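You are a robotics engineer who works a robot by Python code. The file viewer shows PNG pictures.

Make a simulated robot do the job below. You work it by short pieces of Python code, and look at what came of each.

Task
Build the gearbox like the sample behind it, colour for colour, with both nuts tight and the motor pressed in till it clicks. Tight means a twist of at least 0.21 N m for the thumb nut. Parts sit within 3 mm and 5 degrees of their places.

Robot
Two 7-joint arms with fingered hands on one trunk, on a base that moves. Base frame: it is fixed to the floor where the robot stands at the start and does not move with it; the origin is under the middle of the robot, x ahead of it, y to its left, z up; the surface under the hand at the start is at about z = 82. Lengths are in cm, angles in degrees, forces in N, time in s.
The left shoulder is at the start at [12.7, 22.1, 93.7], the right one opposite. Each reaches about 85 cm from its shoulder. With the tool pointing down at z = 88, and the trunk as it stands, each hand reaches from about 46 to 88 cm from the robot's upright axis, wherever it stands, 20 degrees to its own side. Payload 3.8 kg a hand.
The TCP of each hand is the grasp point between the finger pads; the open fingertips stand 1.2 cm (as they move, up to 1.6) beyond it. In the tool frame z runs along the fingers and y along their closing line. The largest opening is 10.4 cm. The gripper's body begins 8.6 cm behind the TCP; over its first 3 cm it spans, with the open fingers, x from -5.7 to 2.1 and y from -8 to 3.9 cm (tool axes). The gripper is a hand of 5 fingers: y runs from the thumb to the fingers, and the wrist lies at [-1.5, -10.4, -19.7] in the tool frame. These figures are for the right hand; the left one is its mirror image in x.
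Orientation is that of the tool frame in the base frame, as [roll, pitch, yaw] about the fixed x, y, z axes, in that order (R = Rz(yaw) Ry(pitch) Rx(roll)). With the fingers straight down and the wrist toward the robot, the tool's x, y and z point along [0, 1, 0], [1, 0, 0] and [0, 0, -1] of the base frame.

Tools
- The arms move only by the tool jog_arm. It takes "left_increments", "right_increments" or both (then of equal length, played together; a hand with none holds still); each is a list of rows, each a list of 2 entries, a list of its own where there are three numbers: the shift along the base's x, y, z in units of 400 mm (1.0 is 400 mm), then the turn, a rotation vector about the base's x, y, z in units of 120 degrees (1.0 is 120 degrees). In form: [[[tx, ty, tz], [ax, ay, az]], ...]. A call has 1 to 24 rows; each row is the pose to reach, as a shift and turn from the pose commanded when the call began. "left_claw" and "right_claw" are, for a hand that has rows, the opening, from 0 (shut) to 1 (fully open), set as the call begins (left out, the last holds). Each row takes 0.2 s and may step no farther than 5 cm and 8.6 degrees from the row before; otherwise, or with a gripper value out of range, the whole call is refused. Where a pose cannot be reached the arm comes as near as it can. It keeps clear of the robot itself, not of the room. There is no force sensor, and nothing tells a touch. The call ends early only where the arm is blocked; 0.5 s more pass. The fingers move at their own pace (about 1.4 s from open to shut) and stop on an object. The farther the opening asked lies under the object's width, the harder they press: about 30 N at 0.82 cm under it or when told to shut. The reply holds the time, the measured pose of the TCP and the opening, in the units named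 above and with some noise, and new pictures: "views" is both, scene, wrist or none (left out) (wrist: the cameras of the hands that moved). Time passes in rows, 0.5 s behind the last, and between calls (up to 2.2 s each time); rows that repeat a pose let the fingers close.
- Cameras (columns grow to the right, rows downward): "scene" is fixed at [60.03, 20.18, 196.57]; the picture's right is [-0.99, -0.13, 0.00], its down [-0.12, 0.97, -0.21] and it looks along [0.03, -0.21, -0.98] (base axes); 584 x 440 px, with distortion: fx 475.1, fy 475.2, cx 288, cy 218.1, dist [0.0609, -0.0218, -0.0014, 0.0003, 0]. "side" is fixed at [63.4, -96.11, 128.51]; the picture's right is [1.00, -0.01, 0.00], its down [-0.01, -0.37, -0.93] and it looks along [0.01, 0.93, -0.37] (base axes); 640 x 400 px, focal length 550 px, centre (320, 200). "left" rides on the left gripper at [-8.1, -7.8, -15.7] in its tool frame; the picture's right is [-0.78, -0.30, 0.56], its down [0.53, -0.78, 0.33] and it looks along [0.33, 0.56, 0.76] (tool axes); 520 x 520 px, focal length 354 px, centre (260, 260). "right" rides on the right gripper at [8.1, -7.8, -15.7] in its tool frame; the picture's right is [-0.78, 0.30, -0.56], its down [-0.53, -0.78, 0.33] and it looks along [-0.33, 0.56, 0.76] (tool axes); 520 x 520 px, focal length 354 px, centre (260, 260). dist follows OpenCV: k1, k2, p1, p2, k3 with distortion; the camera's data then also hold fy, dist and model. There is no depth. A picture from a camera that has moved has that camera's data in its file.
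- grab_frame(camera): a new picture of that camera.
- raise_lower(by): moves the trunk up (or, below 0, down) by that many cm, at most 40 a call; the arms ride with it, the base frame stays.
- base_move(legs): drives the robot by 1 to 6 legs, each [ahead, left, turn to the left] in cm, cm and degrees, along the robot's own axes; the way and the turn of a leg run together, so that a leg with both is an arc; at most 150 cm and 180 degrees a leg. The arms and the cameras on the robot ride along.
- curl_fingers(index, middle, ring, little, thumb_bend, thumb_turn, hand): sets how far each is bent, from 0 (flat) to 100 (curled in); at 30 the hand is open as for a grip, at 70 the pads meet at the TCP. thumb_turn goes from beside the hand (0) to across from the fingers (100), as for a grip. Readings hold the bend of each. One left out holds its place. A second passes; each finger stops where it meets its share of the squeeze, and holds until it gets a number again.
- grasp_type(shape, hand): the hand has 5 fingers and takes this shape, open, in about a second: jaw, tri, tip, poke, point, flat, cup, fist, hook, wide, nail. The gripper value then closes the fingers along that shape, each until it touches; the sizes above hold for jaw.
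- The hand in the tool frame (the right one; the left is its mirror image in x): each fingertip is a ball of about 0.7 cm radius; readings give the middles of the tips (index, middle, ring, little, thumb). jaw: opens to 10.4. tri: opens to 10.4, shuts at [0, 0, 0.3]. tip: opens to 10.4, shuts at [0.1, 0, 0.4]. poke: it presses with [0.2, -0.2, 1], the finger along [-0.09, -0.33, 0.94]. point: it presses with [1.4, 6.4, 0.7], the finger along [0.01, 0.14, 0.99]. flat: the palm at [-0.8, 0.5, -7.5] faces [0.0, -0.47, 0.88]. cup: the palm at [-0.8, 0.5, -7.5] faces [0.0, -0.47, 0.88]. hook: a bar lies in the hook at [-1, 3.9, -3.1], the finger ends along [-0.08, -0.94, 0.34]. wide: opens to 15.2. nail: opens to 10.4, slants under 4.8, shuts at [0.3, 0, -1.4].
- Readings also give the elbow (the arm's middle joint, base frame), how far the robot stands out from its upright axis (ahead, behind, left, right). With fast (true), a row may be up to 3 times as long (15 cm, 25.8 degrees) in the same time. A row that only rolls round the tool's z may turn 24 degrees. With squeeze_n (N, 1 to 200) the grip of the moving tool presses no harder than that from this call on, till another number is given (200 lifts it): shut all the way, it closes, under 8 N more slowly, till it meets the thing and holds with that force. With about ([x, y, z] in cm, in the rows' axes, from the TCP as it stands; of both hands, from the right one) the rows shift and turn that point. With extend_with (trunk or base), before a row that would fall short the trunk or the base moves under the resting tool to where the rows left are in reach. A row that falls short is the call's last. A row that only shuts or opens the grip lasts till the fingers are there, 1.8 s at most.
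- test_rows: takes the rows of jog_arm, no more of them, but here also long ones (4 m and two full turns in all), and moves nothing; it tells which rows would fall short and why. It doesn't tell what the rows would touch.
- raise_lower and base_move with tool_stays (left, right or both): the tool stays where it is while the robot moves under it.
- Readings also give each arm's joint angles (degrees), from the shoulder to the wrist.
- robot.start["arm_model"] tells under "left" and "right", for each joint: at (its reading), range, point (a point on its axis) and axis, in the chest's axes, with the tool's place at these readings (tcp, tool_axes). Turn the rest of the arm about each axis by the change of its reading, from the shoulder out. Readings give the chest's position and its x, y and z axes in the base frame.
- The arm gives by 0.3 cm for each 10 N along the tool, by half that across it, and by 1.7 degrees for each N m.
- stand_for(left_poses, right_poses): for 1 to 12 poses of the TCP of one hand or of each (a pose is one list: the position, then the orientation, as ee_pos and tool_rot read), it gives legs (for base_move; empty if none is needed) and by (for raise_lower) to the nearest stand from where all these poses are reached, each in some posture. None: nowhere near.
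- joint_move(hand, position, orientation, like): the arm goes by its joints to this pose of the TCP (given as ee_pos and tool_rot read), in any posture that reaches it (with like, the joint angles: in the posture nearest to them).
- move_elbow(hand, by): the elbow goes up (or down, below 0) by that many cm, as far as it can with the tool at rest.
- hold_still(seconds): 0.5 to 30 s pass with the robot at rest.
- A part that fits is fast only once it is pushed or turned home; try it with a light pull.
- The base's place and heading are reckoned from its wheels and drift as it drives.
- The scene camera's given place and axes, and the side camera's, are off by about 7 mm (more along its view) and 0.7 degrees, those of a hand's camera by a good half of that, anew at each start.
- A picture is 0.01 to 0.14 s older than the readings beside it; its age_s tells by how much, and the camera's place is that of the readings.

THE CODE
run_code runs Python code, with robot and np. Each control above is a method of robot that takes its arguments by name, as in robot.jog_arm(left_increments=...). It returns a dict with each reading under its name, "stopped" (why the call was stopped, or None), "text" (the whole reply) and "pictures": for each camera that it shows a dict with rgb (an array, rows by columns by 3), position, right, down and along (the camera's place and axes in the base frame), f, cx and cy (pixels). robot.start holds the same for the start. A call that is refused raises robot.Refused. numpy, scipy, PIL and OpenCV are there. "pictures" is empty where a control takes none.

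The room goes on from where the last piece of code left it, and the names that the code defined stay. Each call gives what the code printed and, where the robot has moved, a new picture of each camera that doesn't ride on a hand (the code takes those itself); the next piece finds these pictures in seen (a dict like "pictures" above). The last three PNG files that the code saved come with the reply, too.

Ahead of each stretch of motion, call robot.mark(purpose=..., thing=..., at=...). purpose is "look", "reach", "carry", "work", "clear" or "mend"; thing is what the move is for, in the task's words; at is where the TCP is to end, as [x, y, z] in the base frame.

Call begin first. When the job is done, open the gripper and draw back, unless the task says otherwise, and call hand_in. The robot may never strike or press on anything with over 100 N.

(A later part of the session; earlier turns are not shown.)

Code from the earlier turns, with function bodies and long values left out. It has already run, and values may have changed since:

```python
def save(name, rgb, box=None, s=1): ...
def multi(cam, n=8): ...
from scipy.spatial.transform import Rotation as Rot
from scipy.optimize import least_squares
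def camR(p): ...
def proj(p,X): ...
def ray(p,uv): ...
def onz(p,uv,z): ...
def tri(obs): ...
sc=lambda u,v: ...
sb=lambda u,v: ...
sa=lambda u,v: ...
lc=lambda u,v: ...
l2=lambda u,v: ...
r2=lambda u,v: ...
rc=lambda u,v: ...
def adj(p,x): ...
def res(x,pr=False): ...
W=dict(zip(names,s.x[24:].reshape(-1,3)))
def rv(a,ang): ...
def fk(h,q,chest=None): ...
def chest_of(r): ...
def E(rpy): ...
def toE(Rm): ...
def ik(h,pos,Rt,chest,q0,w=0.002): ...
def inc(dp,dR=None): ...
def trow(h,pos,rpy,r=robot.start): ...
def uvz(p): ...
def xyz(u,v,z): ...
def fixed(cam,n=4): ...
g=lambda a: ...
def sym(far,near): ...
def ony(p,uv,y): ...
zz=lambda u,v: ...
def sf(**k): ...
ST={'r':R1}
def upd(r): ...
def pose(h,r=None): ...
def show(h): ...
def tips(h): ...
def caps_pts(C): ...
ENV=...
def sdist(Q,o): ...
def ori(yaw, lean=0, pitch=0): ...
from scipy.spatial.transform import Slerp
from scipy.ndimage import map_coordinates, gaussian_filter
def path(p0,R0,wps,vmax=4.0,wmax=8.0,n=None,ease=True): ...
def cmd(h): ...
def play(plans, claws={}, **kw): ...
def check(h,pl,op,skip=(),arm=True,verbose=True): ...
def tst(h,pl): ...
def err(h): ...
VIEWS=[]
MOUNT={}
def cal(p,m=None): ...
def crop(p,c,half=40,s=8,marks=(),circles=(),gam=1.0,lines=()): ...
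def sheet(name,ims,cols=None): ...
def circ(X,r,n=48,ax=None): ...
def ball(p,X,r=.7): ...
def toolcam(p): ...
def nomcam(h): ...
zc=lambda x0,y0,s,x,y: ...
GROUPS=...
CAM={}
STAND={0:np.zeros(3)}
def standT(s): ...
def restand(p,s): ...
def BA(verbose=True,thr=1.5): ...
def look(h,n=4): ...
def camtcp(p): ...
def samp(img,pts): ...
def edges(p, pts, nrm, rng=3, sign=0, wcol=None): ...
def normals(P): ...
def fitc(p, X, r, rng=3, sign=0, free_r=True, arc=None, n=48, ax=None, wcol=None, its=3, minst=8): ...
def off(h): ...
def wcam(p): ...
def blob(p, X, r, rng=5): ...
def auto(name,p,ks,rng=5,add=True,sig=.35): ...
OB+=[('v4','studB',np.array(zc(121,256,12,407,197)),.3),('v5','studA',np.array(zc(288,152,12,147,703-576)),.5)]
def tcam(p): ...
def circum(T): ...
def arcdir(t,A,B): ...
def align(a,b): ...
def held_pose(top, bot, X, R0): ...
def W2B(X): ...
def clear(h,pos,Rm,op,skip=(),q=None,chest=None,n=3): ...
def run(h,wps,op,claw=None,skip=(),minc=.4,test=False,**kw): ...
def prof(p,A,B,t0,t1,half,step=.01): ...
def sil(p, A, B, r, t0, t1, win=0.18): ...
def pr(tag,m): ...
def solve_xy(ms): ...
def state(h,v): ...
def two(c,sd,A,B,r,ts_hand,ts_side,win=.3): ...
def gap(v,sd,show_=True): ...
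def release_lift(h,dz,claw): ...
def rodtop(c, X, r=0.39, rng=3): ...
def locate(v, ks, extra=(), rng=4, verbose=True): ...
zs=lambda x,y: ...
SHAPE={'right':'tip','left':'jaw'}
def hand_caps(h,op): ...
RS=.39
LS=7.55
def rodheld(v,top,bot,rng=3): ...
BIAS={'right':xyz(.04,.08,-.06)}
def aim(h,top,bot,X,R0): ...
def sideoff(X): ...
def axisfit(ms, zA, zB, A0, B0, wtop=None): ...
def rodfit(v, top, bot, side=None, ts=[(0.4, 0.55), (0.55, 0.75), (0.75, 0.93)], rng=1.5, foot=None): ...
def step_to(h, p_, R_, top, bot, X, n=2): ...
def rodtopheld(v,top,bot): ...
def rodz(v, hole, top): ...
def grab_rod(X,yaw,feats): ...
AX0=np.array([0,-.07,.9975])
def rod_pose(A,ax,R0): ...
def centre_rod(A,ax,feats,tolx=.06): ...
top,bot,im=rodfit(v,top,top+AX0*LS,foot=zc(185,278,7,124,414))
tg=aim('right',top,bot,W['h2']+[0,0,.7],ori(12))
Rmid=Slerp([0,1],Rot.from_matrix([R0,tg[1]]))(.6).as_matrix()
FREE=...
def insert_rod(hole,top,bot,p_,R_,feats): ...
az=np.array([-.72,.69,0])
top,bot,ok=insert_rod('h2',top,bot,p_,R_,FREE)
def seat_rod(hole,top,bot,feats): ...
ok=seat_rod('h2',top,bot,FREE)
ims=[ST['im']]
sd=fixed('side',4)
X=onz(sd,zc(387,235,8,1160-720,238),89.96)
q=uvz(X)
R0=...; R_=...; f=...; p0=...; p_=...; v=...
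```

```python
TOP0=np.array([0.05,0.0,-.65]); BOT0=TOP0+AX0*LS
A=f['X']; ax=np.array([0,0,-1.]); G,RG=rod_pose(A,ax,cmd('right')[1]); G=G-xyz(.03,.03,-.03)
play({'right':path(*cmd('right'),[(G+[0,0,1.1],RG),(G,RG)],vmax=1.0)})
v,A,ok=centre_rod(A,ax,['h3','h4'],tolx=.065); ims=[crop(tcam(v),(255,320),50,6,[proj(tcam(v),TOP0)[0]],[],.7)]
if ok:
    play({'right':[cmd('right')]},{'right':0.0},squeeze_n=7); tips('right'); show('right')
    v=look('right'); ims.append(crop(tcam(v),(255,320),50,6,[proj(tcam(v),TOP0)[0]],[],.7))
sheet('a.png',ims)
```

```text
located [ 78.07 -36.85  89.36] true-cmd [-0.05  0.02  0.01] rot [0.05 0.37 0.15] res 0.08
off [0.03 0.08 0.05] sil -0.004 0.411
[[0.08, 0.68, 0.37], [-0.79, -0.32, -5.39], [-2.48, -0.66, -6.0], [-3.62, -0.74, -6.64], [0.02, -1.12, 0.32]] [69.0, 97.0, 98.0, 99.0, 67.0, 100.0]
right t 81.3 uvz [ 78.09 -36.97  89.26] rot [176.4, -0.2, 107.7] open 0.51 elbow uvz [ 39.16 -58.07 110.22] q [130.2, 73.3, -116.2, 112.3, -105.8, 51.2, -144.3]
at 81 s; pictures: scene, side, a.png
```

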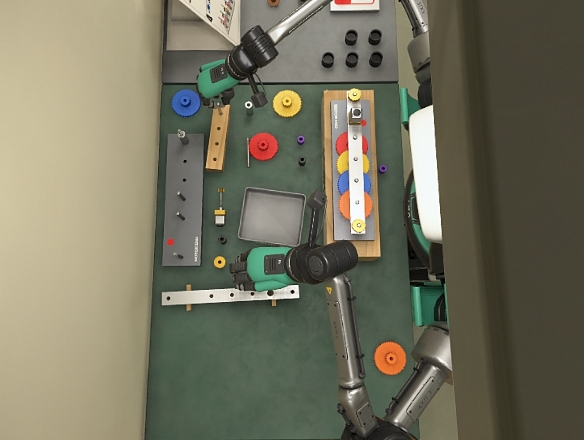

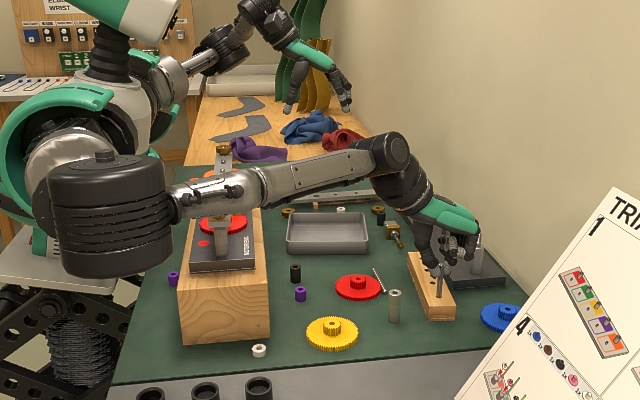

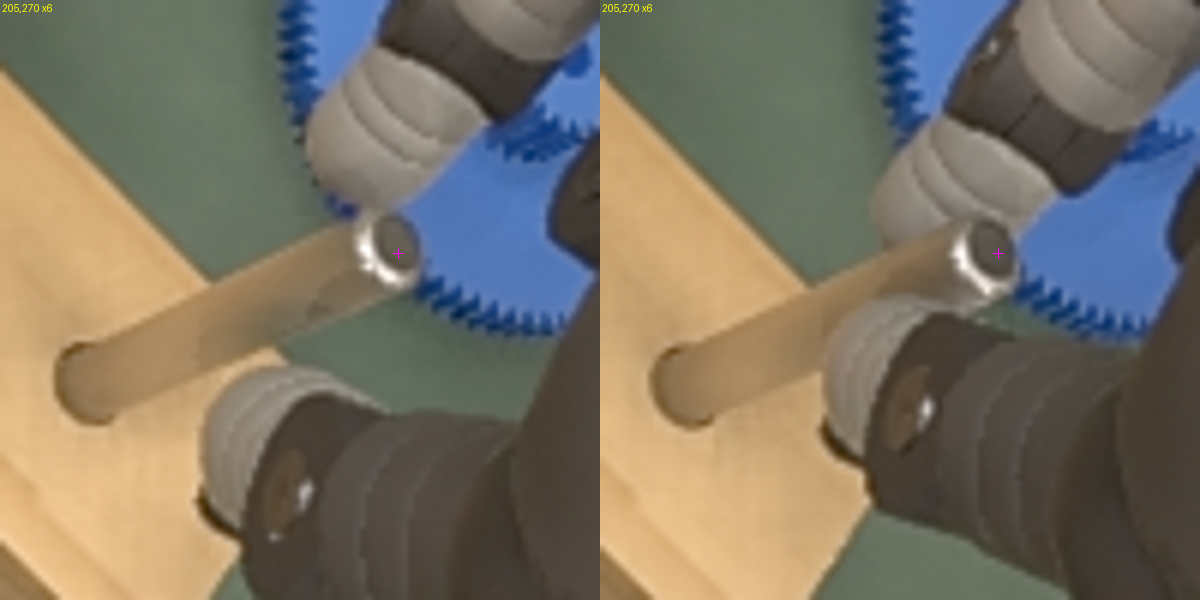

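```python
robot.mark(purpose='carry',thing='shaft',at=(W['h3']+[0,0,5.4]).tolist())
p0,R0=cmd('right'); ENV.pop('s4')
play({'right':path(p0,R0,[(p0+[0,0,3.5],R0)],vmax=1.2)})
v=look('right'); top=rodtopheld(v,TOP0+[.05,0,0],BOT0); tips('right')
top,bot,im=rodfit(v,top,top+AX0*LS,rng=3)
tg=aim('right',top,bot,W['h3']+[0,0,.7],ori(12)); p0,R0=cmd('right')
Rmid=Slerp([0,1],Rot.from_matrix([R0,tg[1]]))(.6).as_matrix(); ims=[im]
if run('right',[(p0+xyz(1.5,9,.8),Rmid),(tg[0]+[0,0,.5],tg[1]),tg],.3,minc=1.0,vmax=3.2):
    FREE=['h4','dot']
    v=look('right'); c,p_,R_=locate(v,FREE); sd=fixed('side',6)
    top=rodtopheld(v,top,bot)
    top,bot,im2=rodfit(v,top,bot); A=p_+R_@top; B=p_+R_@bot; print(uvz(A-W['h3']),uvz(B-W['h3'])); ims.append(im2)
    for a,b in [(.3,.5),(.5,.72),(.72,.95)]: pr('side',sil(sd,A,B,RS,a,b,.25))
sheet('a.png',ims)
```

```text
[[0.19, 0.79, 0.47], [-0.84, -0.24, -5.93], [-2.58, -0.57, -6.62], [-3.59, -0.5, -7.03], [0.02, -1.12, 0.32]] [69.0, 100.0, 100.0, 100.0, 67.0, 100.0]
top [ 0.19 -0.07 -0.65] foot [ 0.19 -0.66  6.88] tilt [ 0.   -4.45] peaks [(np.float64(0.0), np.float64(3.01))]
rows 8 ik err 0.0 q end [ 124.   38. -110.   91. -105.   52. -130.] worst [(3.0, 'wall', 'middle', 7), (3.12, 'wall', 'middle', 6), (4.45, 'wall', 'middle', 5)]
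right t 84.4 uvz [ 86.97 -20.12  91.55] rot [175.8, 0.1, 109.4] open 0.39 elbow uvz [ 51.77 -46.76 114.38] q [125.7, 37.8, -112.1, 91.0, -103.7, 51.0, -130.0]
located [ 87.   -19.91  91.62] true-cmd [0.03 0.01 0.08] rot [-0.08  0.1  -0.13] res 0.06
top [ 0.23 -0.07 -0.65] foot [ 0.25 -0.68  6.87] tilt [ 0.12 -4.7 ] peaks [(np.float64(0.0), np.float64(3.57))]
[-0.01 -0.03  8.38] [-0.06 -0.03  0.83]
side d 0.061 r 0.411 n [ 0.92 -0.4 ] st [16. 60.]
side d 0.106 r 0.382 n [ 0.92 -0.4 ] st [12. 15.]
side d 0.082 r 0.377 n [ 0.92 -0.4 ] st [14. 30.]
at 84 s; pictures: scene, side, a.png
```

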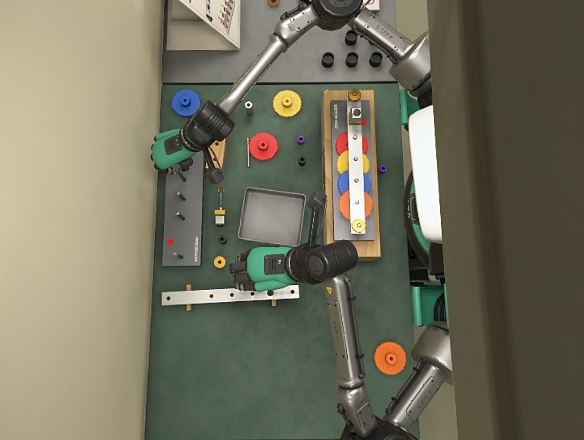

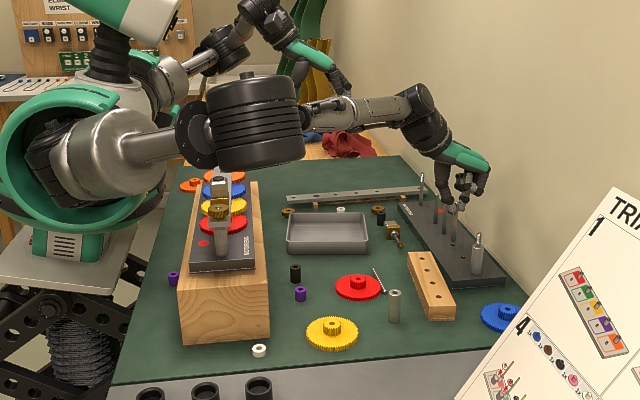

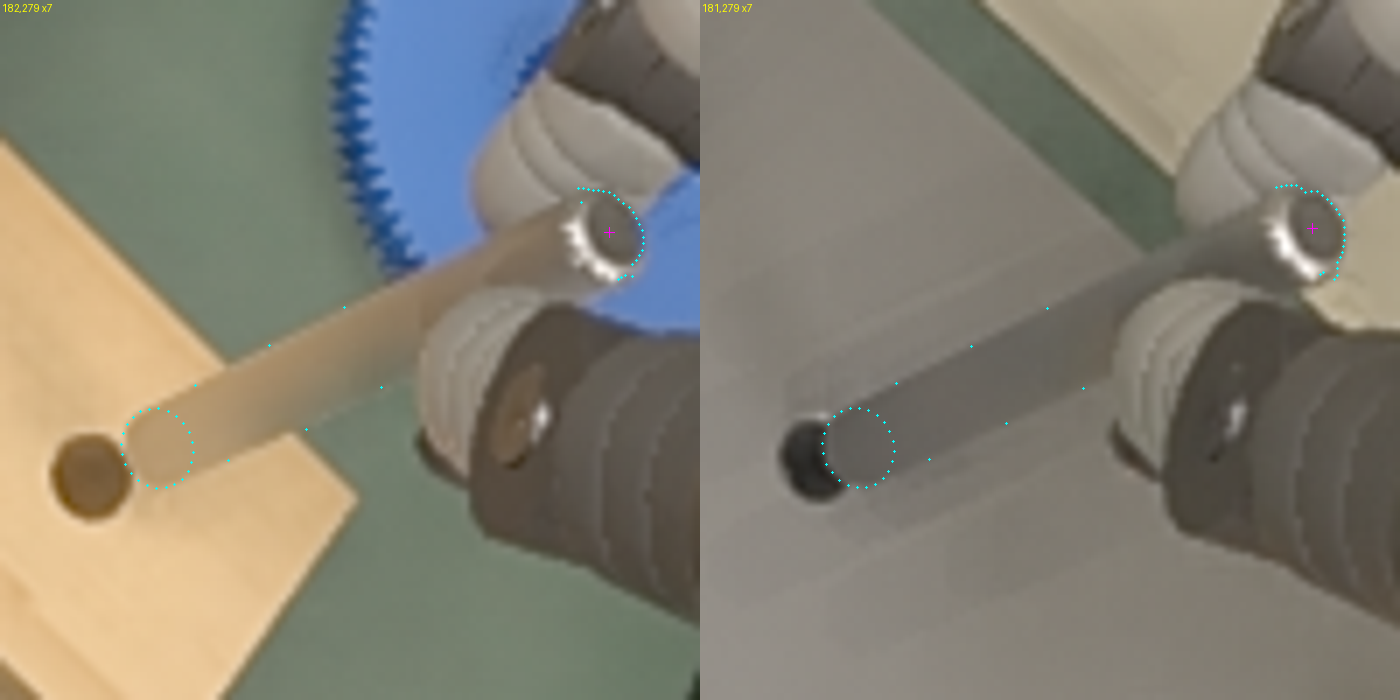

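```python
top,bot,ok=insert_rod('h3',top,bot,p_,R_,FREE); print(ok)
if ok:
    ok=seat_rod('h3',top,bot,FREE); print(ok); sheet('b.png',[ST['im']])
```

```text
located [ 87.   -19.77  90.92] true-cmd [0.   0.12 0.  ] rot [-0.16  0.32 -0.2 ] res 0.05
top [ 0.24 -0.05 -0.65] foot [ 0.24 -0.66  6.87] tilt [-0.01 -4.68] peaks [(np.float64(-0.1), np.float64(3.94)), (np.float64(0.0), np.float64(1.89))]
[-0.    0.13  7.68] [-0.03  0.1   0.13]
located [ 87.04 -19.9   90.94] true-cmd [ 0.05  0.11 -0.04] rot [-0.32  0.05 -0.15] res 0.06
top [ 0.24 -0.05 -0.65] foot [ 0.27 -0.7   6.87] tilt [ 0.23 -4.89] peaks [(np.float64(-0.18), np.float64(6.61)), (np.float64(0.0), np.float64(3.08))]
[ 0.04 -0.02  7.7 ] [ 0.04 -0.01  0.15]
located [ 87.08 -19.94  90.75] true-cmd [0.1  0.07 0.22] rot [-0.27 -0.09 -0.14] res 0.04
top now [ 0.19  0.01 -0.65] was [ 0.24 -0.05 -0.65]
[ 0.07 -0.05  7.51] [ 0.09 -0.04 -0.04]
False
at 87 s; pictures: scene, side, a.png
```

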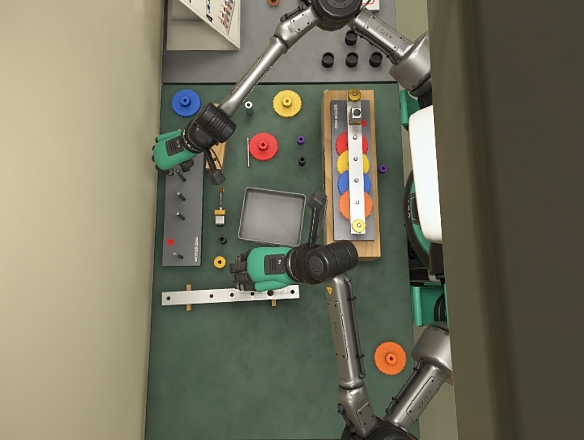

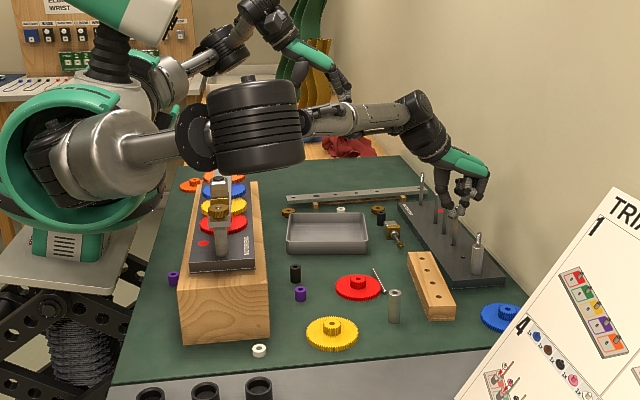

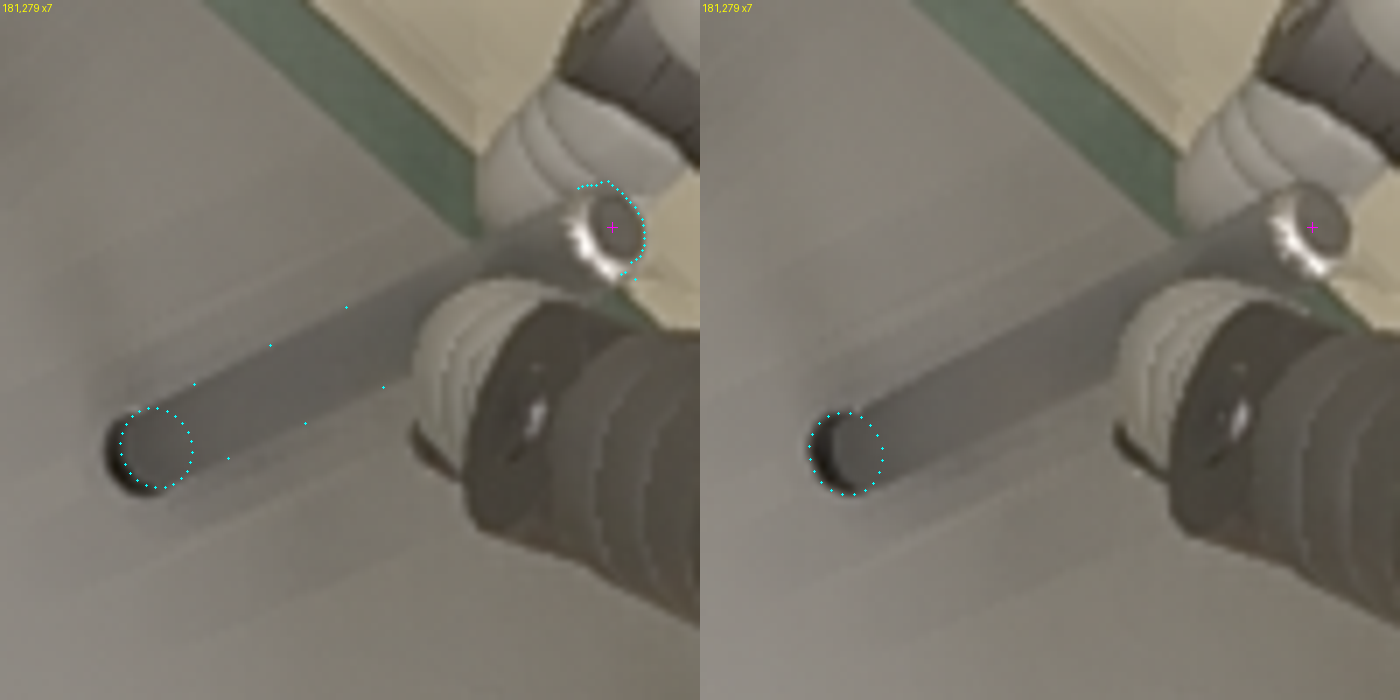

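```python
AIM=xyz(-.07,.04,0)
def insert_rod(hole,top,bot,p_,R_,feats):
    H=W[hole]+AIM; ims=[]
    for it in range(3):
        tg=step_to('right',p_,R_,top,bot,H+[0,0,.2]); play({'right':path(*cmd('right'),[tg],n=2)})
        v=look('right'); c,p_,R_=locate(v,feats); top,bot,im=rodfit(v,top,bot); A=p_+R_@top; B=p_+R_@bot; print(uvz(A-H),uvz(B-H)); ims=[im]
        d=(H-B)*[1,1,0]
        if np.linalg.norm(d)<.1: break
    else: sheet('a.png',ims); return top,bot,False
    p0,R0=cmd('right'); h0=(B-H)[2]
    play({'right':[(p0+d*.5+[0,0,-z],R0) for z in np.linspace(.08,h0+.3,5)]})
    v=look('right'); c,p_,R_=locate(v,feats); tn=rodtopheld(v,top,bot); print('top now',tn,'was',top); A=p_+R_@top; B=p_+R_@bot; print(uvz(A-H),uvz(B-H))
    ims.append(crop(c,proj(c,(A+B)/2)[0],50,7,[proj(c,A)[0]],[proj(c,circ(W[hole],.4,20))],.6)); sheet('a.png',ims)
    ST['last']=(p_,R_)
    return top,bot,(p_-cmd('right')[0])[2]<.1 and np.linalg.norm(tn-top)<.1
robot.mark(purpose='mend',thing='shaft',at=(W['h3']+[0,0,5.4]).tolist())
p0,R0=cmd('right'); play({'right':[(p0+[0,0,.3],R0),(p0+xyz(-.12,.06,.48),R0)]})
v=look('right'); c,p_,R_=locate(v,FREE); top=rodtopheld(v,top,bot); top,bot,im=rodfit(v,top,bot,foot=proj(tcam(v),bot)[0]+[1.5,0]); B=p_+R_@bot; print(uvz(B-W['h3']))
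robot.mark(purpose='carry',thing='shaft',at=(W['h3']+[0,0,5.4]).tolist())
top,bot,ok=insert_rod('h3',top,bot,p_,R_,FREE); print(ok)
if ok:
    ok=seat_rod('h3',top,bot,FREE); print(ok); sheet('b.png',[ST['im']])
```

```text
located [ 86.96 -19.93  90.89] true-cmd [ 0.1   0.02 -0.12] rot [-0.24 -0.05 -0.11] res 0.06
top [ 0.21 -0.03 -0.65] foot [ 0.21 -0.73  6.87] tilt [ 0.02 -5.36] peaks [(np.float64(-0.12), np.float64(3.9)), (np.float64(-0.02), np.float64(2.67))]
[-0.06 -0.09  0.1 ]
located [ 86.9  -19.8   90.95] true-cmd [ 0.09  0.04 -0.16] rot [ 0.03  0.31 -0.13] res 0.02
top [ 0.21 -0.03 -0.65] foot [ 0.26 -0.75  6.87] tilt [ 0.37 -5.5 ] peaks [(np.float64(0.0), np.float64(3.05))]
[-0.01  0.02  7.71] [-0.09  0.09  0.16]
located [ 86.86 -19.78  91.04] true-cmd [ 0.03  0.09 -0.11] rot [ 0.06  0.1  -0.11] res 0.02
top [ 0.21 -0.03 -0.65] foot [ 0.21 -0.72  6.87] tilt [-0.05 -5.19] peaks [(np.float64(-0.14), np.float64(5.77)), (np.float64(0.0), np.float64(2.49))]
[-0.06  0.05  7.81] [0.02 0.01 0.26]
located [ 86.9  -19.88  90.6 ] true-cmd [ 0.08 -0.01  0.01] rot [ 0.09  0.17 -0.14] res 0.04
top now [ 0.21 -0.03 -0.65] was [ 0.21 -0.03 -0.65]
[-0.02 -0.06  7.37] [ 0.05 -0.09 -0.18]
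True
located [ 86.87 -19.82  89.23] true-cmd [-0.02  0.03  0.12] rot [ 0.15 -0.1  -0.12] res 0.02
top over plate 5.998354926899935 [ 0.12  0.03 -0.65]
[[0.08, 1.62, 0.38], [-0.86, -0.42, -4.87], [-2.46, -0.65, -5.55], [-3.56, -0.84, -6.34], [-0.02, -1.63, 0.31]] [62.0, 94.0, 96.0, 97.0, 62.0, 100.0]
located [ 86.9  -19.83  88.98] true-cmd [ 0.01  0.03 -0.13] rot [ 0.11  0.16 -0.09] res 0.02
standing [ 0.06 -0.06  6.05]
True
at 93 s; pictures: scene, side, a.png, b.png
```

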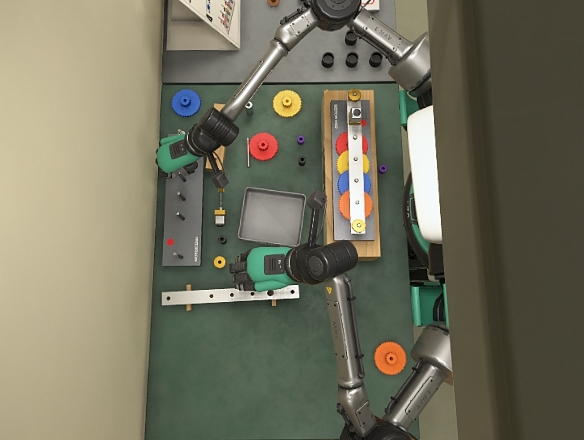

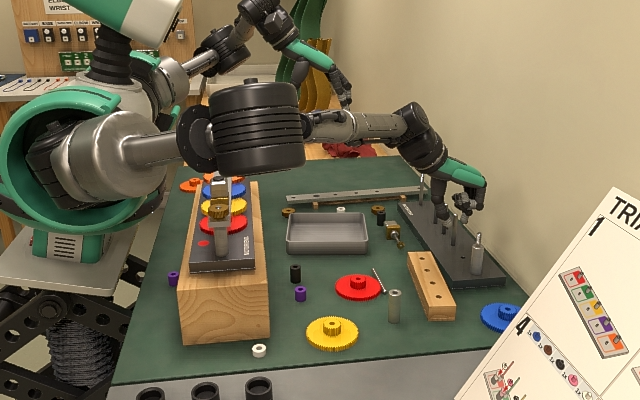

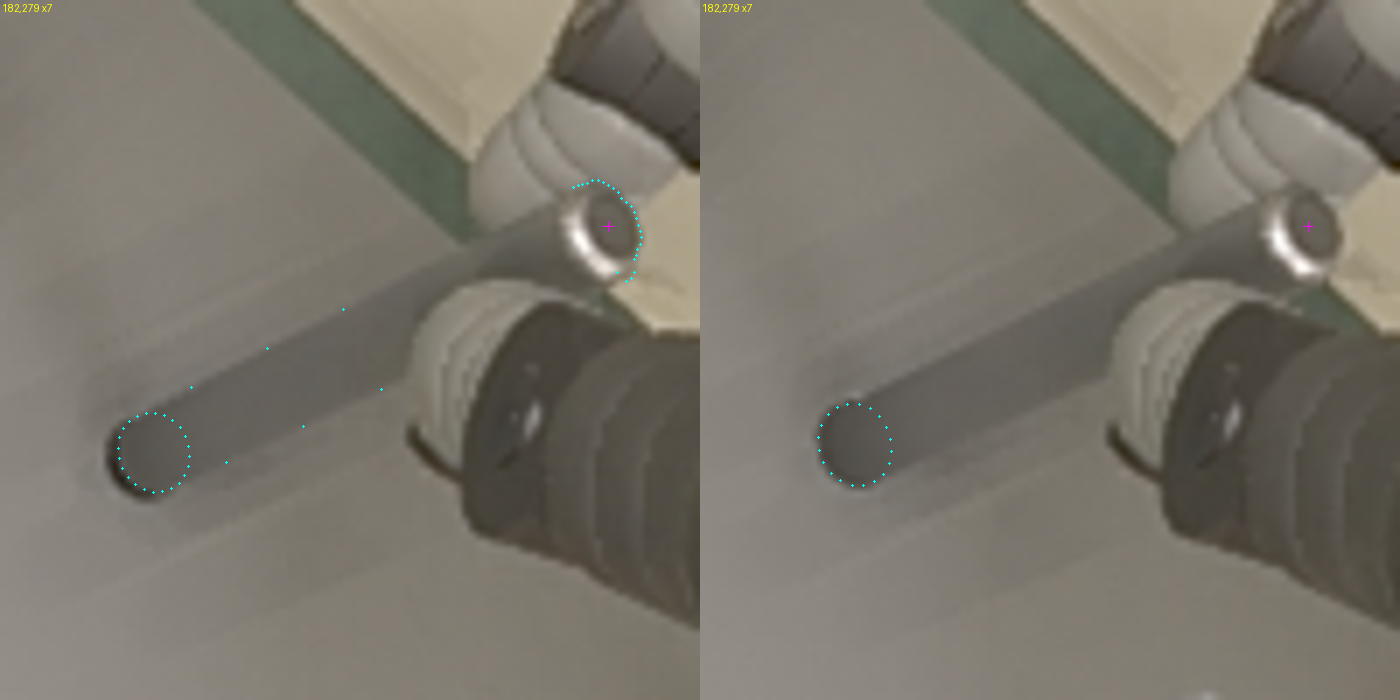

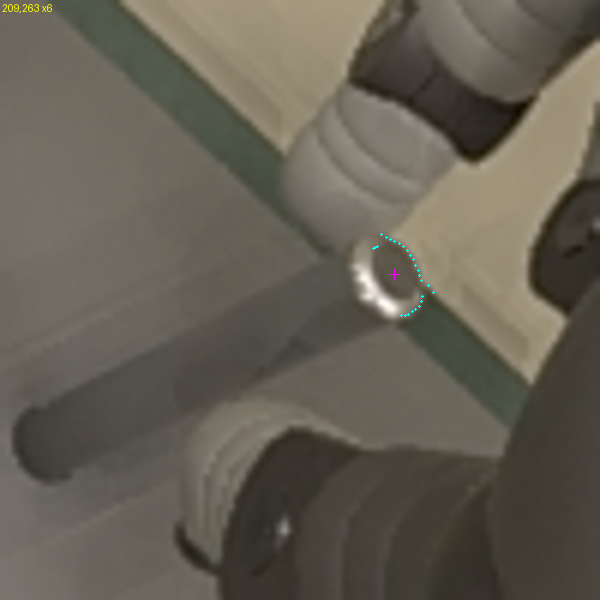

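```python
SHAPE['right']='tri'
chs=chest_of(ST['r']); q0=np.array(ST['r']['right_joint angles'])
for yaw in [-25,-10,0,10,20,30]:
    p=W['h1']+[0,0,2.0]; q,e=ik('right',p,ori(yaw),chs,q0); print(yaw,clear('right',p,ori(yaw),3.6,['t1','plate'],q,chs))
SHAPE['right']='tip'
p0,R0=cmd('right'); G=W['red']+[0,0,7]
robot.mark(purpose='reach',thing='red gear',at=W['red'].tolist())
if run('right',[(p0+[0,0,2.3],R0),(p0+xyz(-3,-1.5,3.6),ori(12)),(G,ori(15))],2.0,minc=.3,vmax=4):
    r=upd(robot.grasp_type(shape='tri',hand='right')); SHAPE['right']='tri'; tips('right')
v=look('right'); save('b.png',v['rgb'],None,2)
```

```text
-25 [(0.38, 't2', 'ring'), (2.22, 'smotor', 'upper'), (2.43, 'wall', 'middle')]
-10 [(-0.03, 't2', 'little'), (1.83, 'wall', 'middle'), (2.67, 'smotor', 'upper')]
0 [(-0.04, 't2', 'little'), (1.59, 'wall', 'middle'), (2.84, 'table', 'middle')]
10 [(0.0, 't2', 'little'), (1.49, 'wall', 'middle'), (2.84, 'table', 'middle')]
20 [(0.01, 't2', 'little'), (1.52, 'wall', 'middle'), (2.84, 'table', 'middle')]
30 [(0.15, 't2', 'little'), (1.69, 'wall', 'middle'), (2.84, 'table', 'middle')]
rows 7 ik err 0.0 q end [ 138.   76. -117.  135. -106.   63. -132.] worst [(0.96, 't3', 'thumb', 0), (2.39, 't3', 'index', 1), (5.56, 't3', 'index', 2)]
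right t 95.3 uvz [ 67.86 -28.84  90.93] rot [-180.0, -0.2, 112.6] open 1.81 elbow uvz [ 37.35 -58.38 110.28] q [137.2, 76.6, -115.7, 134.2, -106.4, 62.7, -132.4]
[[0.81, 5.84, 0.24], [-0.98, 5.39, 0.39], [-2.57, -0.71, -5.58], [-3.58, -0.82, -6.16], [-0.07, -5.84, 0.16]] [31.0, 34.0, 95.0, 96.0, 35.0, 98.0]
at 97 s; pictures: scene, side, b.png
```

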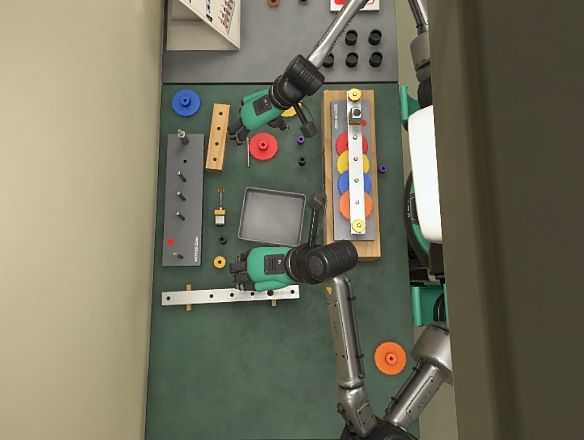

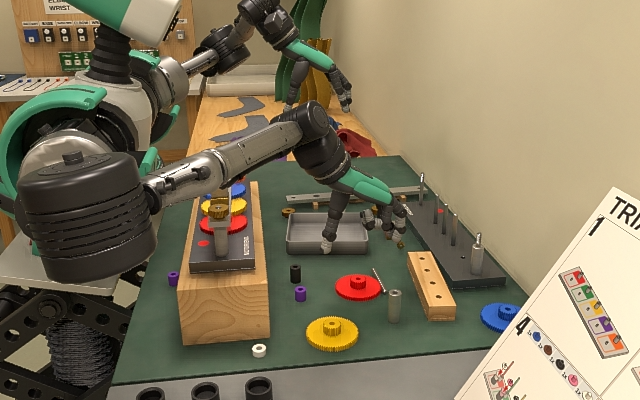

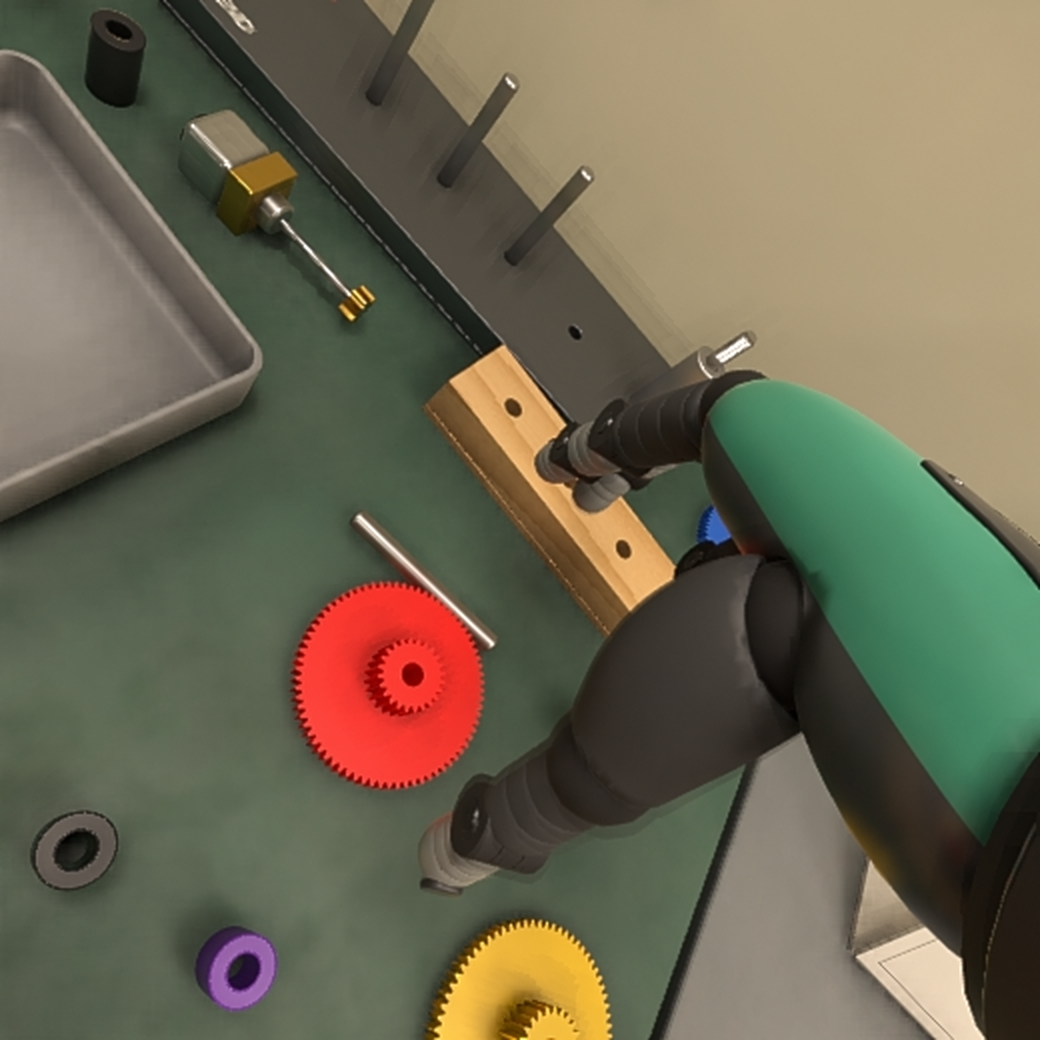

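```python
vred=v
ims,_=auto('v8',v,['h4','red','blk1','pur1','blk2'],rng=5,sig=.3)
c=wcam(v)
for k in ['t2','t3','studB']:
    f=rodtop(c,W[k]); print(k,uvz(f['X']-W[k]),f['rms']); ims.append(crop(c,f['uv'],14,6,[f['uv']],[f['pts']],.6)); OB.append(('v8',k,f['uv'],.4))
# earlier close views of the standing shafts
idx=[i for i,p in enumerate(VIEWS) if p['h']=='right' and 'true' in p and p['tips'][0][1]>1.4 and abs(uvz(p['true'][0])[0]-86.9)<.5 and p['true'][0][2]<89.5]
print(idx)
for i,k,fe in zip(idx[1:],['t2','t3'],[['h4','dot'],['h4','dot']]):
    p=VIEWS[i]; auto('v9'+k,p,fe,sig=.25); f=rodtop(wcam(p),W[k]); OB.append(('v9'+k,k,f['uv'],.35))
GROUPS.append(['t1','t2','t3'])
BA(); sheet('a.png',ims,8)
for k in ['h1','h2','h3','h4','t1','t2','t3','studB','red','blk1','pur1']: print(k,uvz(W[k]),end='; ')
c=CAM['v8']
for z in [82.4,82.55,82.7]:
    f=fitc(c,W['red']*[1,1,0]+[0,0,z],3.6,rng=3,n=120,arc=(arcdir(c,W['red']-[0,0,2],W['red']),100)); print(z,uvz(f['X']-W['red']),f['r'],f['rms'])
```

```text
h4 [-0.05 -0.01] 0.37 0.09 48 | red [-0.14 -0.03] 0.41 0.05 48 | blk1 [-0.14 -0.03] 0.47 0.14 48 | pur1 [-0.12 -0.03] 0.44 0.06 48 | blk2 [-0.02  0.07] 0.41 0.19 48 | 
t2 [-0.63 -0.14  0.  ] 0.20726341490181002
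t3 [-0.6  -0.06  0.  ] 0.10933950178633872
studB [-0.47  0.03  0.  ] 0.20089976953132324
[36, 52, 66]
h4 [ 0.04 -0.04] 0.4 0.08 48 | dot [0.06 0.01] 0.83 0.03 48 | 
h4 [ 0.02 -0.04] 0.39 0.11 48 | dot [ 0.   -0.02] 0.83 0.04 48 | 
cost 72.1 mounts {'left': array([-0.14,  0.09,  0.27, -0.03, -0.27,  0.03]), 'right': array([-0.48,  0.33, -0.55,  0.39, -0.27, -0.23])} {1: array([-0.03,  0.05,  0.07])}
scene [-0.21  0.48  0.38  1.03  0.25 -0.49] []
side [ 0.45 -0.44  0.64 -0.44  0.41 -0.05] [('studB', [0.2, 1.0])]
left [-0.01  0.02  0.03  0.04 -0.01  0.  ] []
right [-0.    0.02 -0.03 -0.01  0.04 -0.01] []
v0 [ 0.   -0.03 -0.02 -0.02  0.    0.  ] []
v1 [ 0.05  0.02 -0.    0.01 -0.03  0.02] []
v2 [ 0.02 -0.03  0.04 -0.03 -0.03 -0.01] []
v3 [-0.08 -0.    0.01  0.03  0.09 -0.  ] []
v4 [-0.03  0.01  0.1   0.02  0.03  0.04] []
v5 [ 0.04 -0.04 -0.03 -0.06 -0.01 -0.01] []
v6 [-0.03  0.01 -0.03  0.08 -0.02 -0.02] []
v7 [-0.02 -0.01  0.03 -0.02  0.    0.  ] []
v8 [ 0.07  0.01  0.01 -0.02 -0.07 -0.03] [('h4', [-0.8, 0.5]), ('t2', [2.4, -0.0]), ('t3', [2.0, -0.1])]
v9t2 [-0.01 -0.   -0.08 -0.02  0.01  0.01] []
v9t3 [-0.    0.02 -0.03  0.01 -0.   -0.01] []
tips [[-0.2, 0.9], [0.7, -0.3], [-3.3, 0.4], [-0.2, 0.9], [-0.9, -0.6], [1.0, 0.1], [0.5, 0.0], [0.8, 0.5]]
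h1 [ 86.96 -10.1   83.84]; h2 [ 86.94 -14.9   83.84]; h3 [ 86.91 -19.7   83.84]; h4 [ 86.89 -24.49  83.85]; t1 [ 87.13 -10.19  89.73]; t2 [ 87.11 -15.    89.73]; t3 [ 87.09 -19.8   89.73]; studB [ 86.91 -29.71  90.8 ]; red [ 67.62 -28.71  83.83]; blk1 [ 57.85 -24.46  84.6 ]; pur1 [ 58.08 -30.09  83.66]; 82.4 [ 0.04 -0.03 -1.43] 3.7316580438650786 0.3066500042531604
82.55 [-0.03  0.01 -1.28] 3.7090042282454143 0.2871302132206101
82.7 [-0.09  0.04 -1.13] 3.684201757620154 0.3521301685977923
at 97 s; pictures: a.png
```

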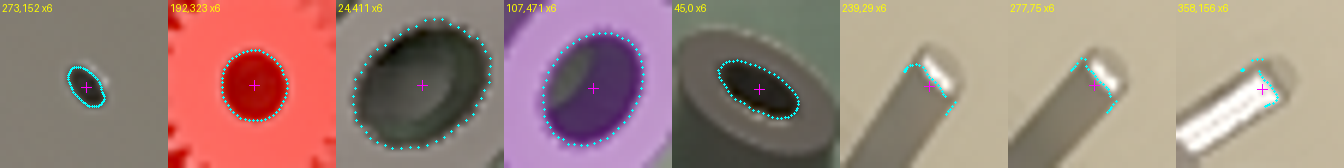

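```python
OB[:]=[o for o in OB if not (o[0]=='v8' and o[1] in('t2','t3','studB'))]
OB+=[('v8','t2',np.array(zc(239,29,6,102,67)),.5),('v8','t3',np.array(zc(277,75,6,98,68)),.5),('v8','studB',np.array(zc(358,156,6,103,77)),.5)]
BA(verbose=False); print(MOUNT,STAND)
for k in ['h1','h2','h3','h4','t1','t2','t3','studB','studA','red','blk1','pur1','yel','blue','post1']: print(k,uvz(W[k]),end='; ')
print()
GT=np.array([0,-.08,-.05])   # where a gear's hub top sits in the tool
PIT=np.array([0,-.03,1.]);PIT/=np.linalg.norm(PIT)
def part_pose(X,R0,ct=GT,ax=PIT):
    Rm=align(R0@ax,[0,0,-1])@R0; return np.array(X)-Rm@ct,Rm
G,RG=part_pose(W2B(W['red']),ori(15)); G=G-xyz(.03,0,-.03)
run('right',[(G+[0,0,2.6],RG),(G+[0,0,1.6],RG)],[9,7,5,4.4],claw=.42,skip=['red','redw'],minc=.3,n=4)
v=look('right'); c=wcam(v); p_,R_=camtcp(v); f=fitc(c,blob(c,W['red'],.41),.41,sign=1,rng=1.5); t=tcam(v)
print('hub in tool',onz(t,f['uv'],1.55),uvz(f['X']-W['red'])); tips('right')
sheet('a.png',[crop(c,f['uv'],70,5,[f['uv']],[f['pts']],.7)])
```

```text
{'left': array([-0.12,  0.09,  0.23, -0.  , -0.  ,  0.  ]), 'right': array([-0.44,  0.32, -0.55,  0.01, -0.  , -0.  ])} {0: array([0., 0., 0.]), 1: array([-0.02,  0.05,  0.  ])}
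h1 [ 86.95 -10.09  83.86]; h2 [ 86.93 -14.89  83.86]; h3 [ 86.9  -19.69  83.86]; h4 [ 86.87 -24.49  83.86]; t1 [ 86.96 -10.12  89.96]; t2 [ 86.96 -14.91  89.96]; t3 [ 86.91 -19.71  89.96]; studB [ 86.88 -29.7   90.92]; studA [86.99 -0.69 90.92]; red [ 67.6  -28.69  83.83]; blk1 [ 57.86 -24.45  84.59]; pur1 [ 58.08 -30.07  83.66]; yel [ 61.42 -40.17  83.84]; blue [ 87.31 -40.56  83.83]; post1 [ 70.99 -37.98  86.64]; 
rows 4 ik err 0.0 q end [ 131.   78. -121.  136. -120.   56. -127.] worst [(1.69, 'lying', 'middle', 3), (2.45, 'lying', 'middle', 2), (3.98, 'holder', 'middle', 1)]
right t 98.0 uvz [ 67.75 -28.88  85.34] rot [178.3, -0.1, 112.5] open 4.29 elbow uvz [ 36.86 -58.99 108.51] q [129.5, 78.0, -119.4, 136.0, -119.7, 56.2, -127.2]
hub in tool [ 0.12 -0.1   1.55] [-0.02 -0.02  0.  ]
[[0.82, 2.72, 0.42], [-0.97, 2.91, 0.39], [-2.49, -0.7, -5.65], [-3.6, -0.77, -6.36], [-0.06, -2.91, 0.28]] [55.0, 53.0, 96.0, 97.0, 53.0, 100.0]
at 98 s; pictures: scene, side, a.png
```

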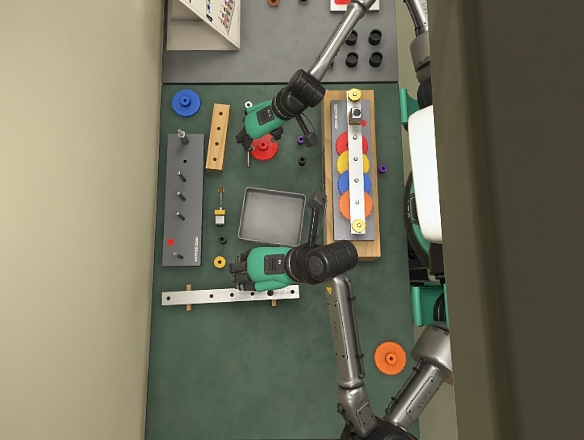

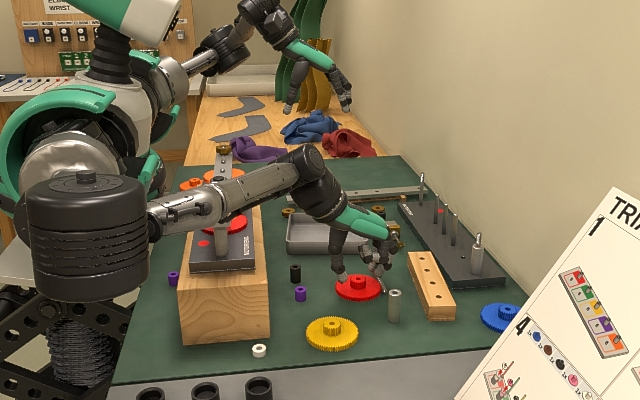

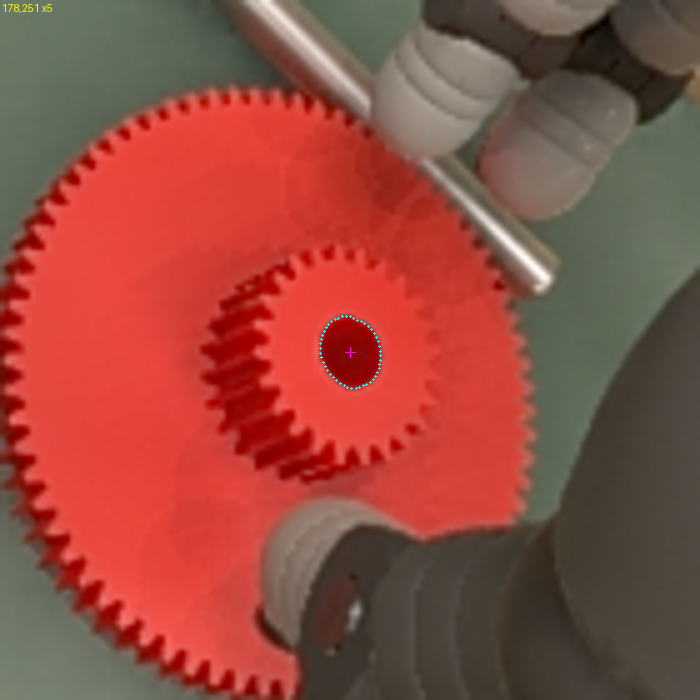

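```python
p0,R0=cmd('right')
play({'right':path(p0,R0,[(p0+R0@[.08,0,0]+[0,0,-1.58],R0)],n=2)})
play({'right':[cmd('right')]},{'right':0.0},squeeze_n=18); tips('right'); show('right')
def fitc3(p,X,r,ax,rng=3,arc=None,n=120,sign=0,free_r=False,minst=8,wcol=None):
    # edge points of a circle (for joint fits)
    P=proj(p,circ(X,r,n,ax)); N=normals(P); Ept,st=edges(p,P,N,rng,sign,wcol); ok=st>minst
    if arc is not None:
        a=np.degrees(np.arctan2(N[:,1],N[:,0])); ok&=np.any([np.abs((a-c_+180)%360-180)<w_ for c_,w_ in np.atleast_2d(arc)],0)
    return Ept,N,ok
def colmask(rgb,col):
    a=rgb/(rgb.sum(-1,keepdims=True)+1e-6)
    return {'red':(a[...,0]-.45)*10,'yel':(.2-a[...,2])*12,'blue':(a[...,2]-.43)*12,'ora':(a[...,0]-.48)*10}[col]
def gearheld(v,col,top,ax):
    # hub bore at the known height, tilt from the outline of the wheel (tooth tips)
    t=tcam(v); f=fitc(t,blob(t,top,.41,4),.41,sign=1,rng=1.5,ax=ax,minst=3); top=f['X']
    Mk=np.clip(colmask(t['rgb'],col),-1,1)
    def outline(ax):
        a=circ(top+ax*1.33,3.7,180,ax); b=circ(top+ax*2.0,3.7,180,ax); Pa,Pb=proj(t,a),proj(t,b); N=normals(Pa)
        near=((Pb-Pa)*N).sum(1)>0; return np.where(near[:,None],Pb,Pa),N,near
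    P,N,near=outline(ax); s=np.arange(-7,7.01,.25); L=P[:,None]+s[None,:,None]*N[:,None]
    I=map_coordinates(Mk,[L[...,1],L[...,0]],order=1,mode='nearest'); ok=(I[:,:6].min(1)>0)&(I[:,-6:].max(1)<0)&(P.min(1)>8)&(P.max(1)<512)
    d=np.array([s[np.nonzero(I[i]>0)[0].max()] if ok[i] else 0 for i in range(len(P))]); Ept=P+d[:,None]*N
    def fn(x):
        a=np.array([x[0],x[1],1.]); a/=np.linalg.norm(a); Q,_,_=outline(a); r_=((Ept-Q)*N).sum(1)[ok]-x[2]-x[3]*(~near[ok]); return np.r_[r_,x[3]/.3]
    s_=least_squares(fn,[ax[0]/ax[2],ax[1]/ax[2],0,0],loss='soft_l1',f_scale=.8); a=np.array([s_.x[0],s_.x[1],1.]); a/=np.linalg.norm(a)
    print('hub',top,'tilt',np.degrees(s_.x[:2]),'edge',s_.x[2:],'n',ok.sum(),'bore r',round(f['r'],3))
    return top,a,crop(t,proj(t,top)[0]+[-8,4],80,4,[proj(t,top)[0]],[f['pts'],outline(a)[0][ok]],.7)
v=look('right'); p_,R_=camtcp(v); gtop,gax,im=gearheld(v,'red',GT,PIT); print('level would be',np.degrees((R_.T@[0,0,-1])[:2]))
robot.mark(purpose='carry',thing='red gear',at=(W['h1']+[0,0,2.4]).tolist())
p0,R0=cmd('right'); play({'right':path(p0,R0,[(p0+xyz(-.15,0,1.0),R0),(p0+xyz(0,1,4),R0)],vmax=1.6)})
v=look('right'); gtop,gax,im2=gearheld(v,'red',gtop,gax); tips('right'); sheet('a.png',[im,im2])
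```

```text
[[0.87, 1.71, 0.4], [-0.89, 1.53, 0.46], [-2.47, -0.89, -5.5], [-3.6, -0.77, -6.19], [-0.07, -1.98, 0.44]] [61.0, 63.0, 95.0, 96.0, 64.0, 100.0]
right t 100.4 uvz [ 67.48 -28.81  83.98] rot [178.4, -0.1, 112.5] open 1.59 elbow uvz [ 37.39 -58.58 108.41] q [127.5, 77.5, -120.1, 135.9, -122.4, 55.1, -125.8]
hub [ 0.14  0.04 -0.05] tilt [ 0.24 -0.6 ] edge [-1.82  1.36] n 121 bore r 0.412
level would be [-0.12 -1.68]
hub [ 0.1   0.14 -0.05] tilt [-0.32 -1.29] edge [-0.86  0.3 ] n 126 bore r 0.41
[[0.89, 1.45, 0.41], [-0.94, 1.38, 0.36], [-2.42, -0.69, -6.39], [-3.65, -0.73, -6.92], [0.0, -1.43, 0.37]] [64.0, 65.0, 100.0, 100.0, 65.0, 100.0]
at 102 s; pictures: scene, side, a.png
```

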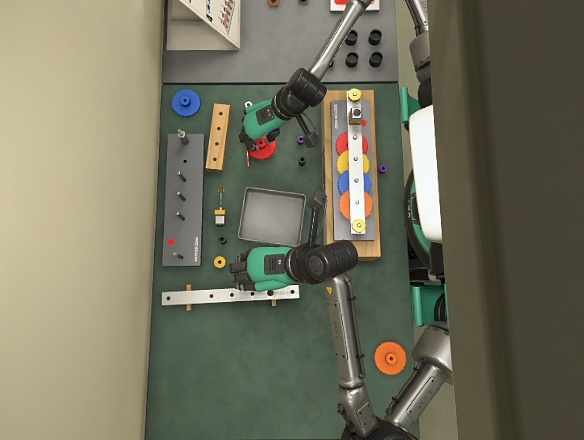

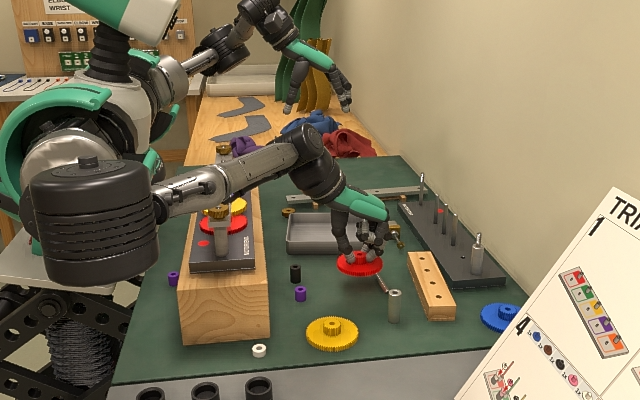

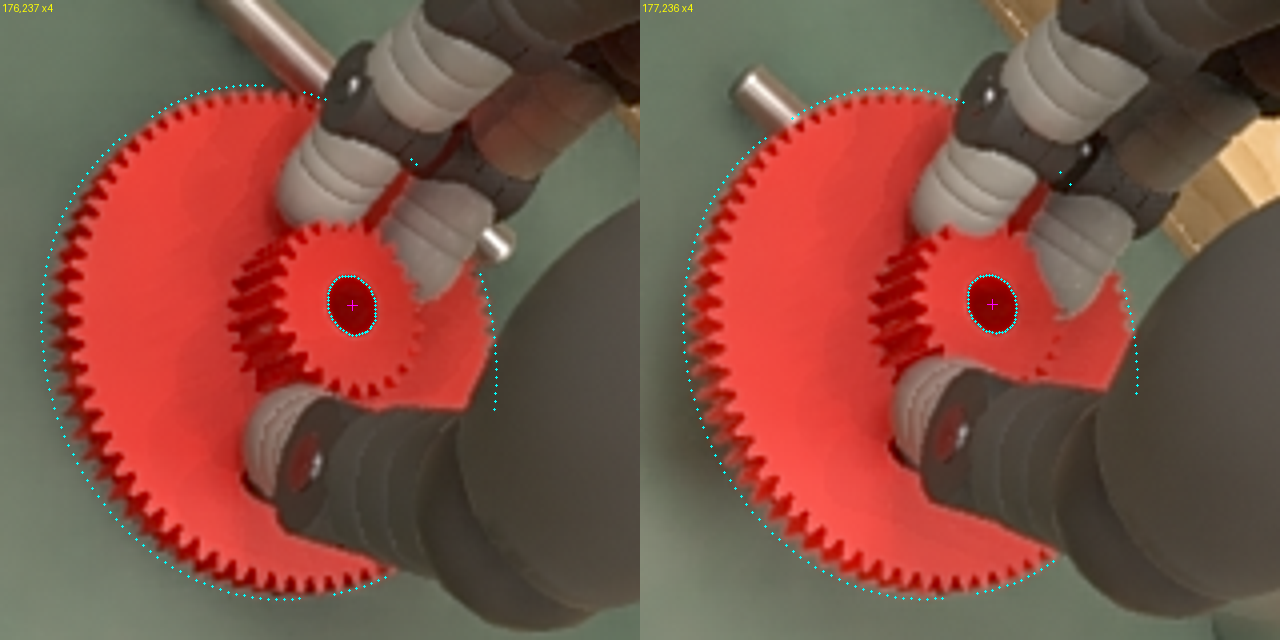

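```python
for k in ['red','redw']: ENV.pop(k)
gtop=onz(tcam(v),proj(tcam(v),gtop)[0],0.0); gbot=gtop+gax*2.0
tg=aim('right',gtop,gbot,W['t1']+[0,0,.6],ori(15)); p0,R0=cmd('right')
run('right',[(xyz(73,-23,93.3),R0),(tg[0]+xyz(-3,-2,1.2),tg[1]),(tg[0]+[0,0,.4],tg[1]),tg],1.8,minc=1,vmax=3.6)
v=look('right'); c,p_,R_=locate(v,['dot','h4']); sd=fixed('side',6); gtop,gax,im=gearheld(v,'red',gtop,gax); gbot=gtop+gax*2
print(uvz(p_+R_@gtop-W['t1']),uvz(p_+R_@gbot-W['t1']))
X=p_+R_@gtop
save('b.png',v['rgb'],None,1.6)
sheet('a.png',[crop(sd,proj(sd,W['t1'])[0],35,10,[proj(sd,W['t1'])[0],proj(sd,W['h1'])[0]],[proj(sd,circ(X-[0,0,1.33],3.7,60)),proj(sd,circ(X-[0,0,2],3.7,60))],.8)])
```

```text
rows 8 ik err 0.0 q end [ 123.   23. -107.   81.  -99.   56. -130.] worst [(1.89, 't1', 'index', 7), (2.54, 't1', 'index', 6), (3.35, 't2', 'middle', 5)]
right t 104.0 uvz [ 86.95 -10.25  92.44] rot [178.7, -0.4, 112.6] open 1.41 elbow uvz [ 55.18 -39.23 115.21] q [124.4, 22.6, -109.0, 80.8, -97.8, 54.5, -130.3]
located [ 86.89 -10.12  92.59] true-cmd [ 0.11  0.2  -0.02] rot [ 0.04 -0.06  0.12] res 0.04
hub [0.05 0.2  0.  ] tilt [ 0.2 -2.9] edge [-0.64  0.65] n 125 bore r 0.416
[0.1  0.1  2.63] [0.05 0.1  0.63]
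at 104 s; pictures: scene, side, b.png, a.png
```

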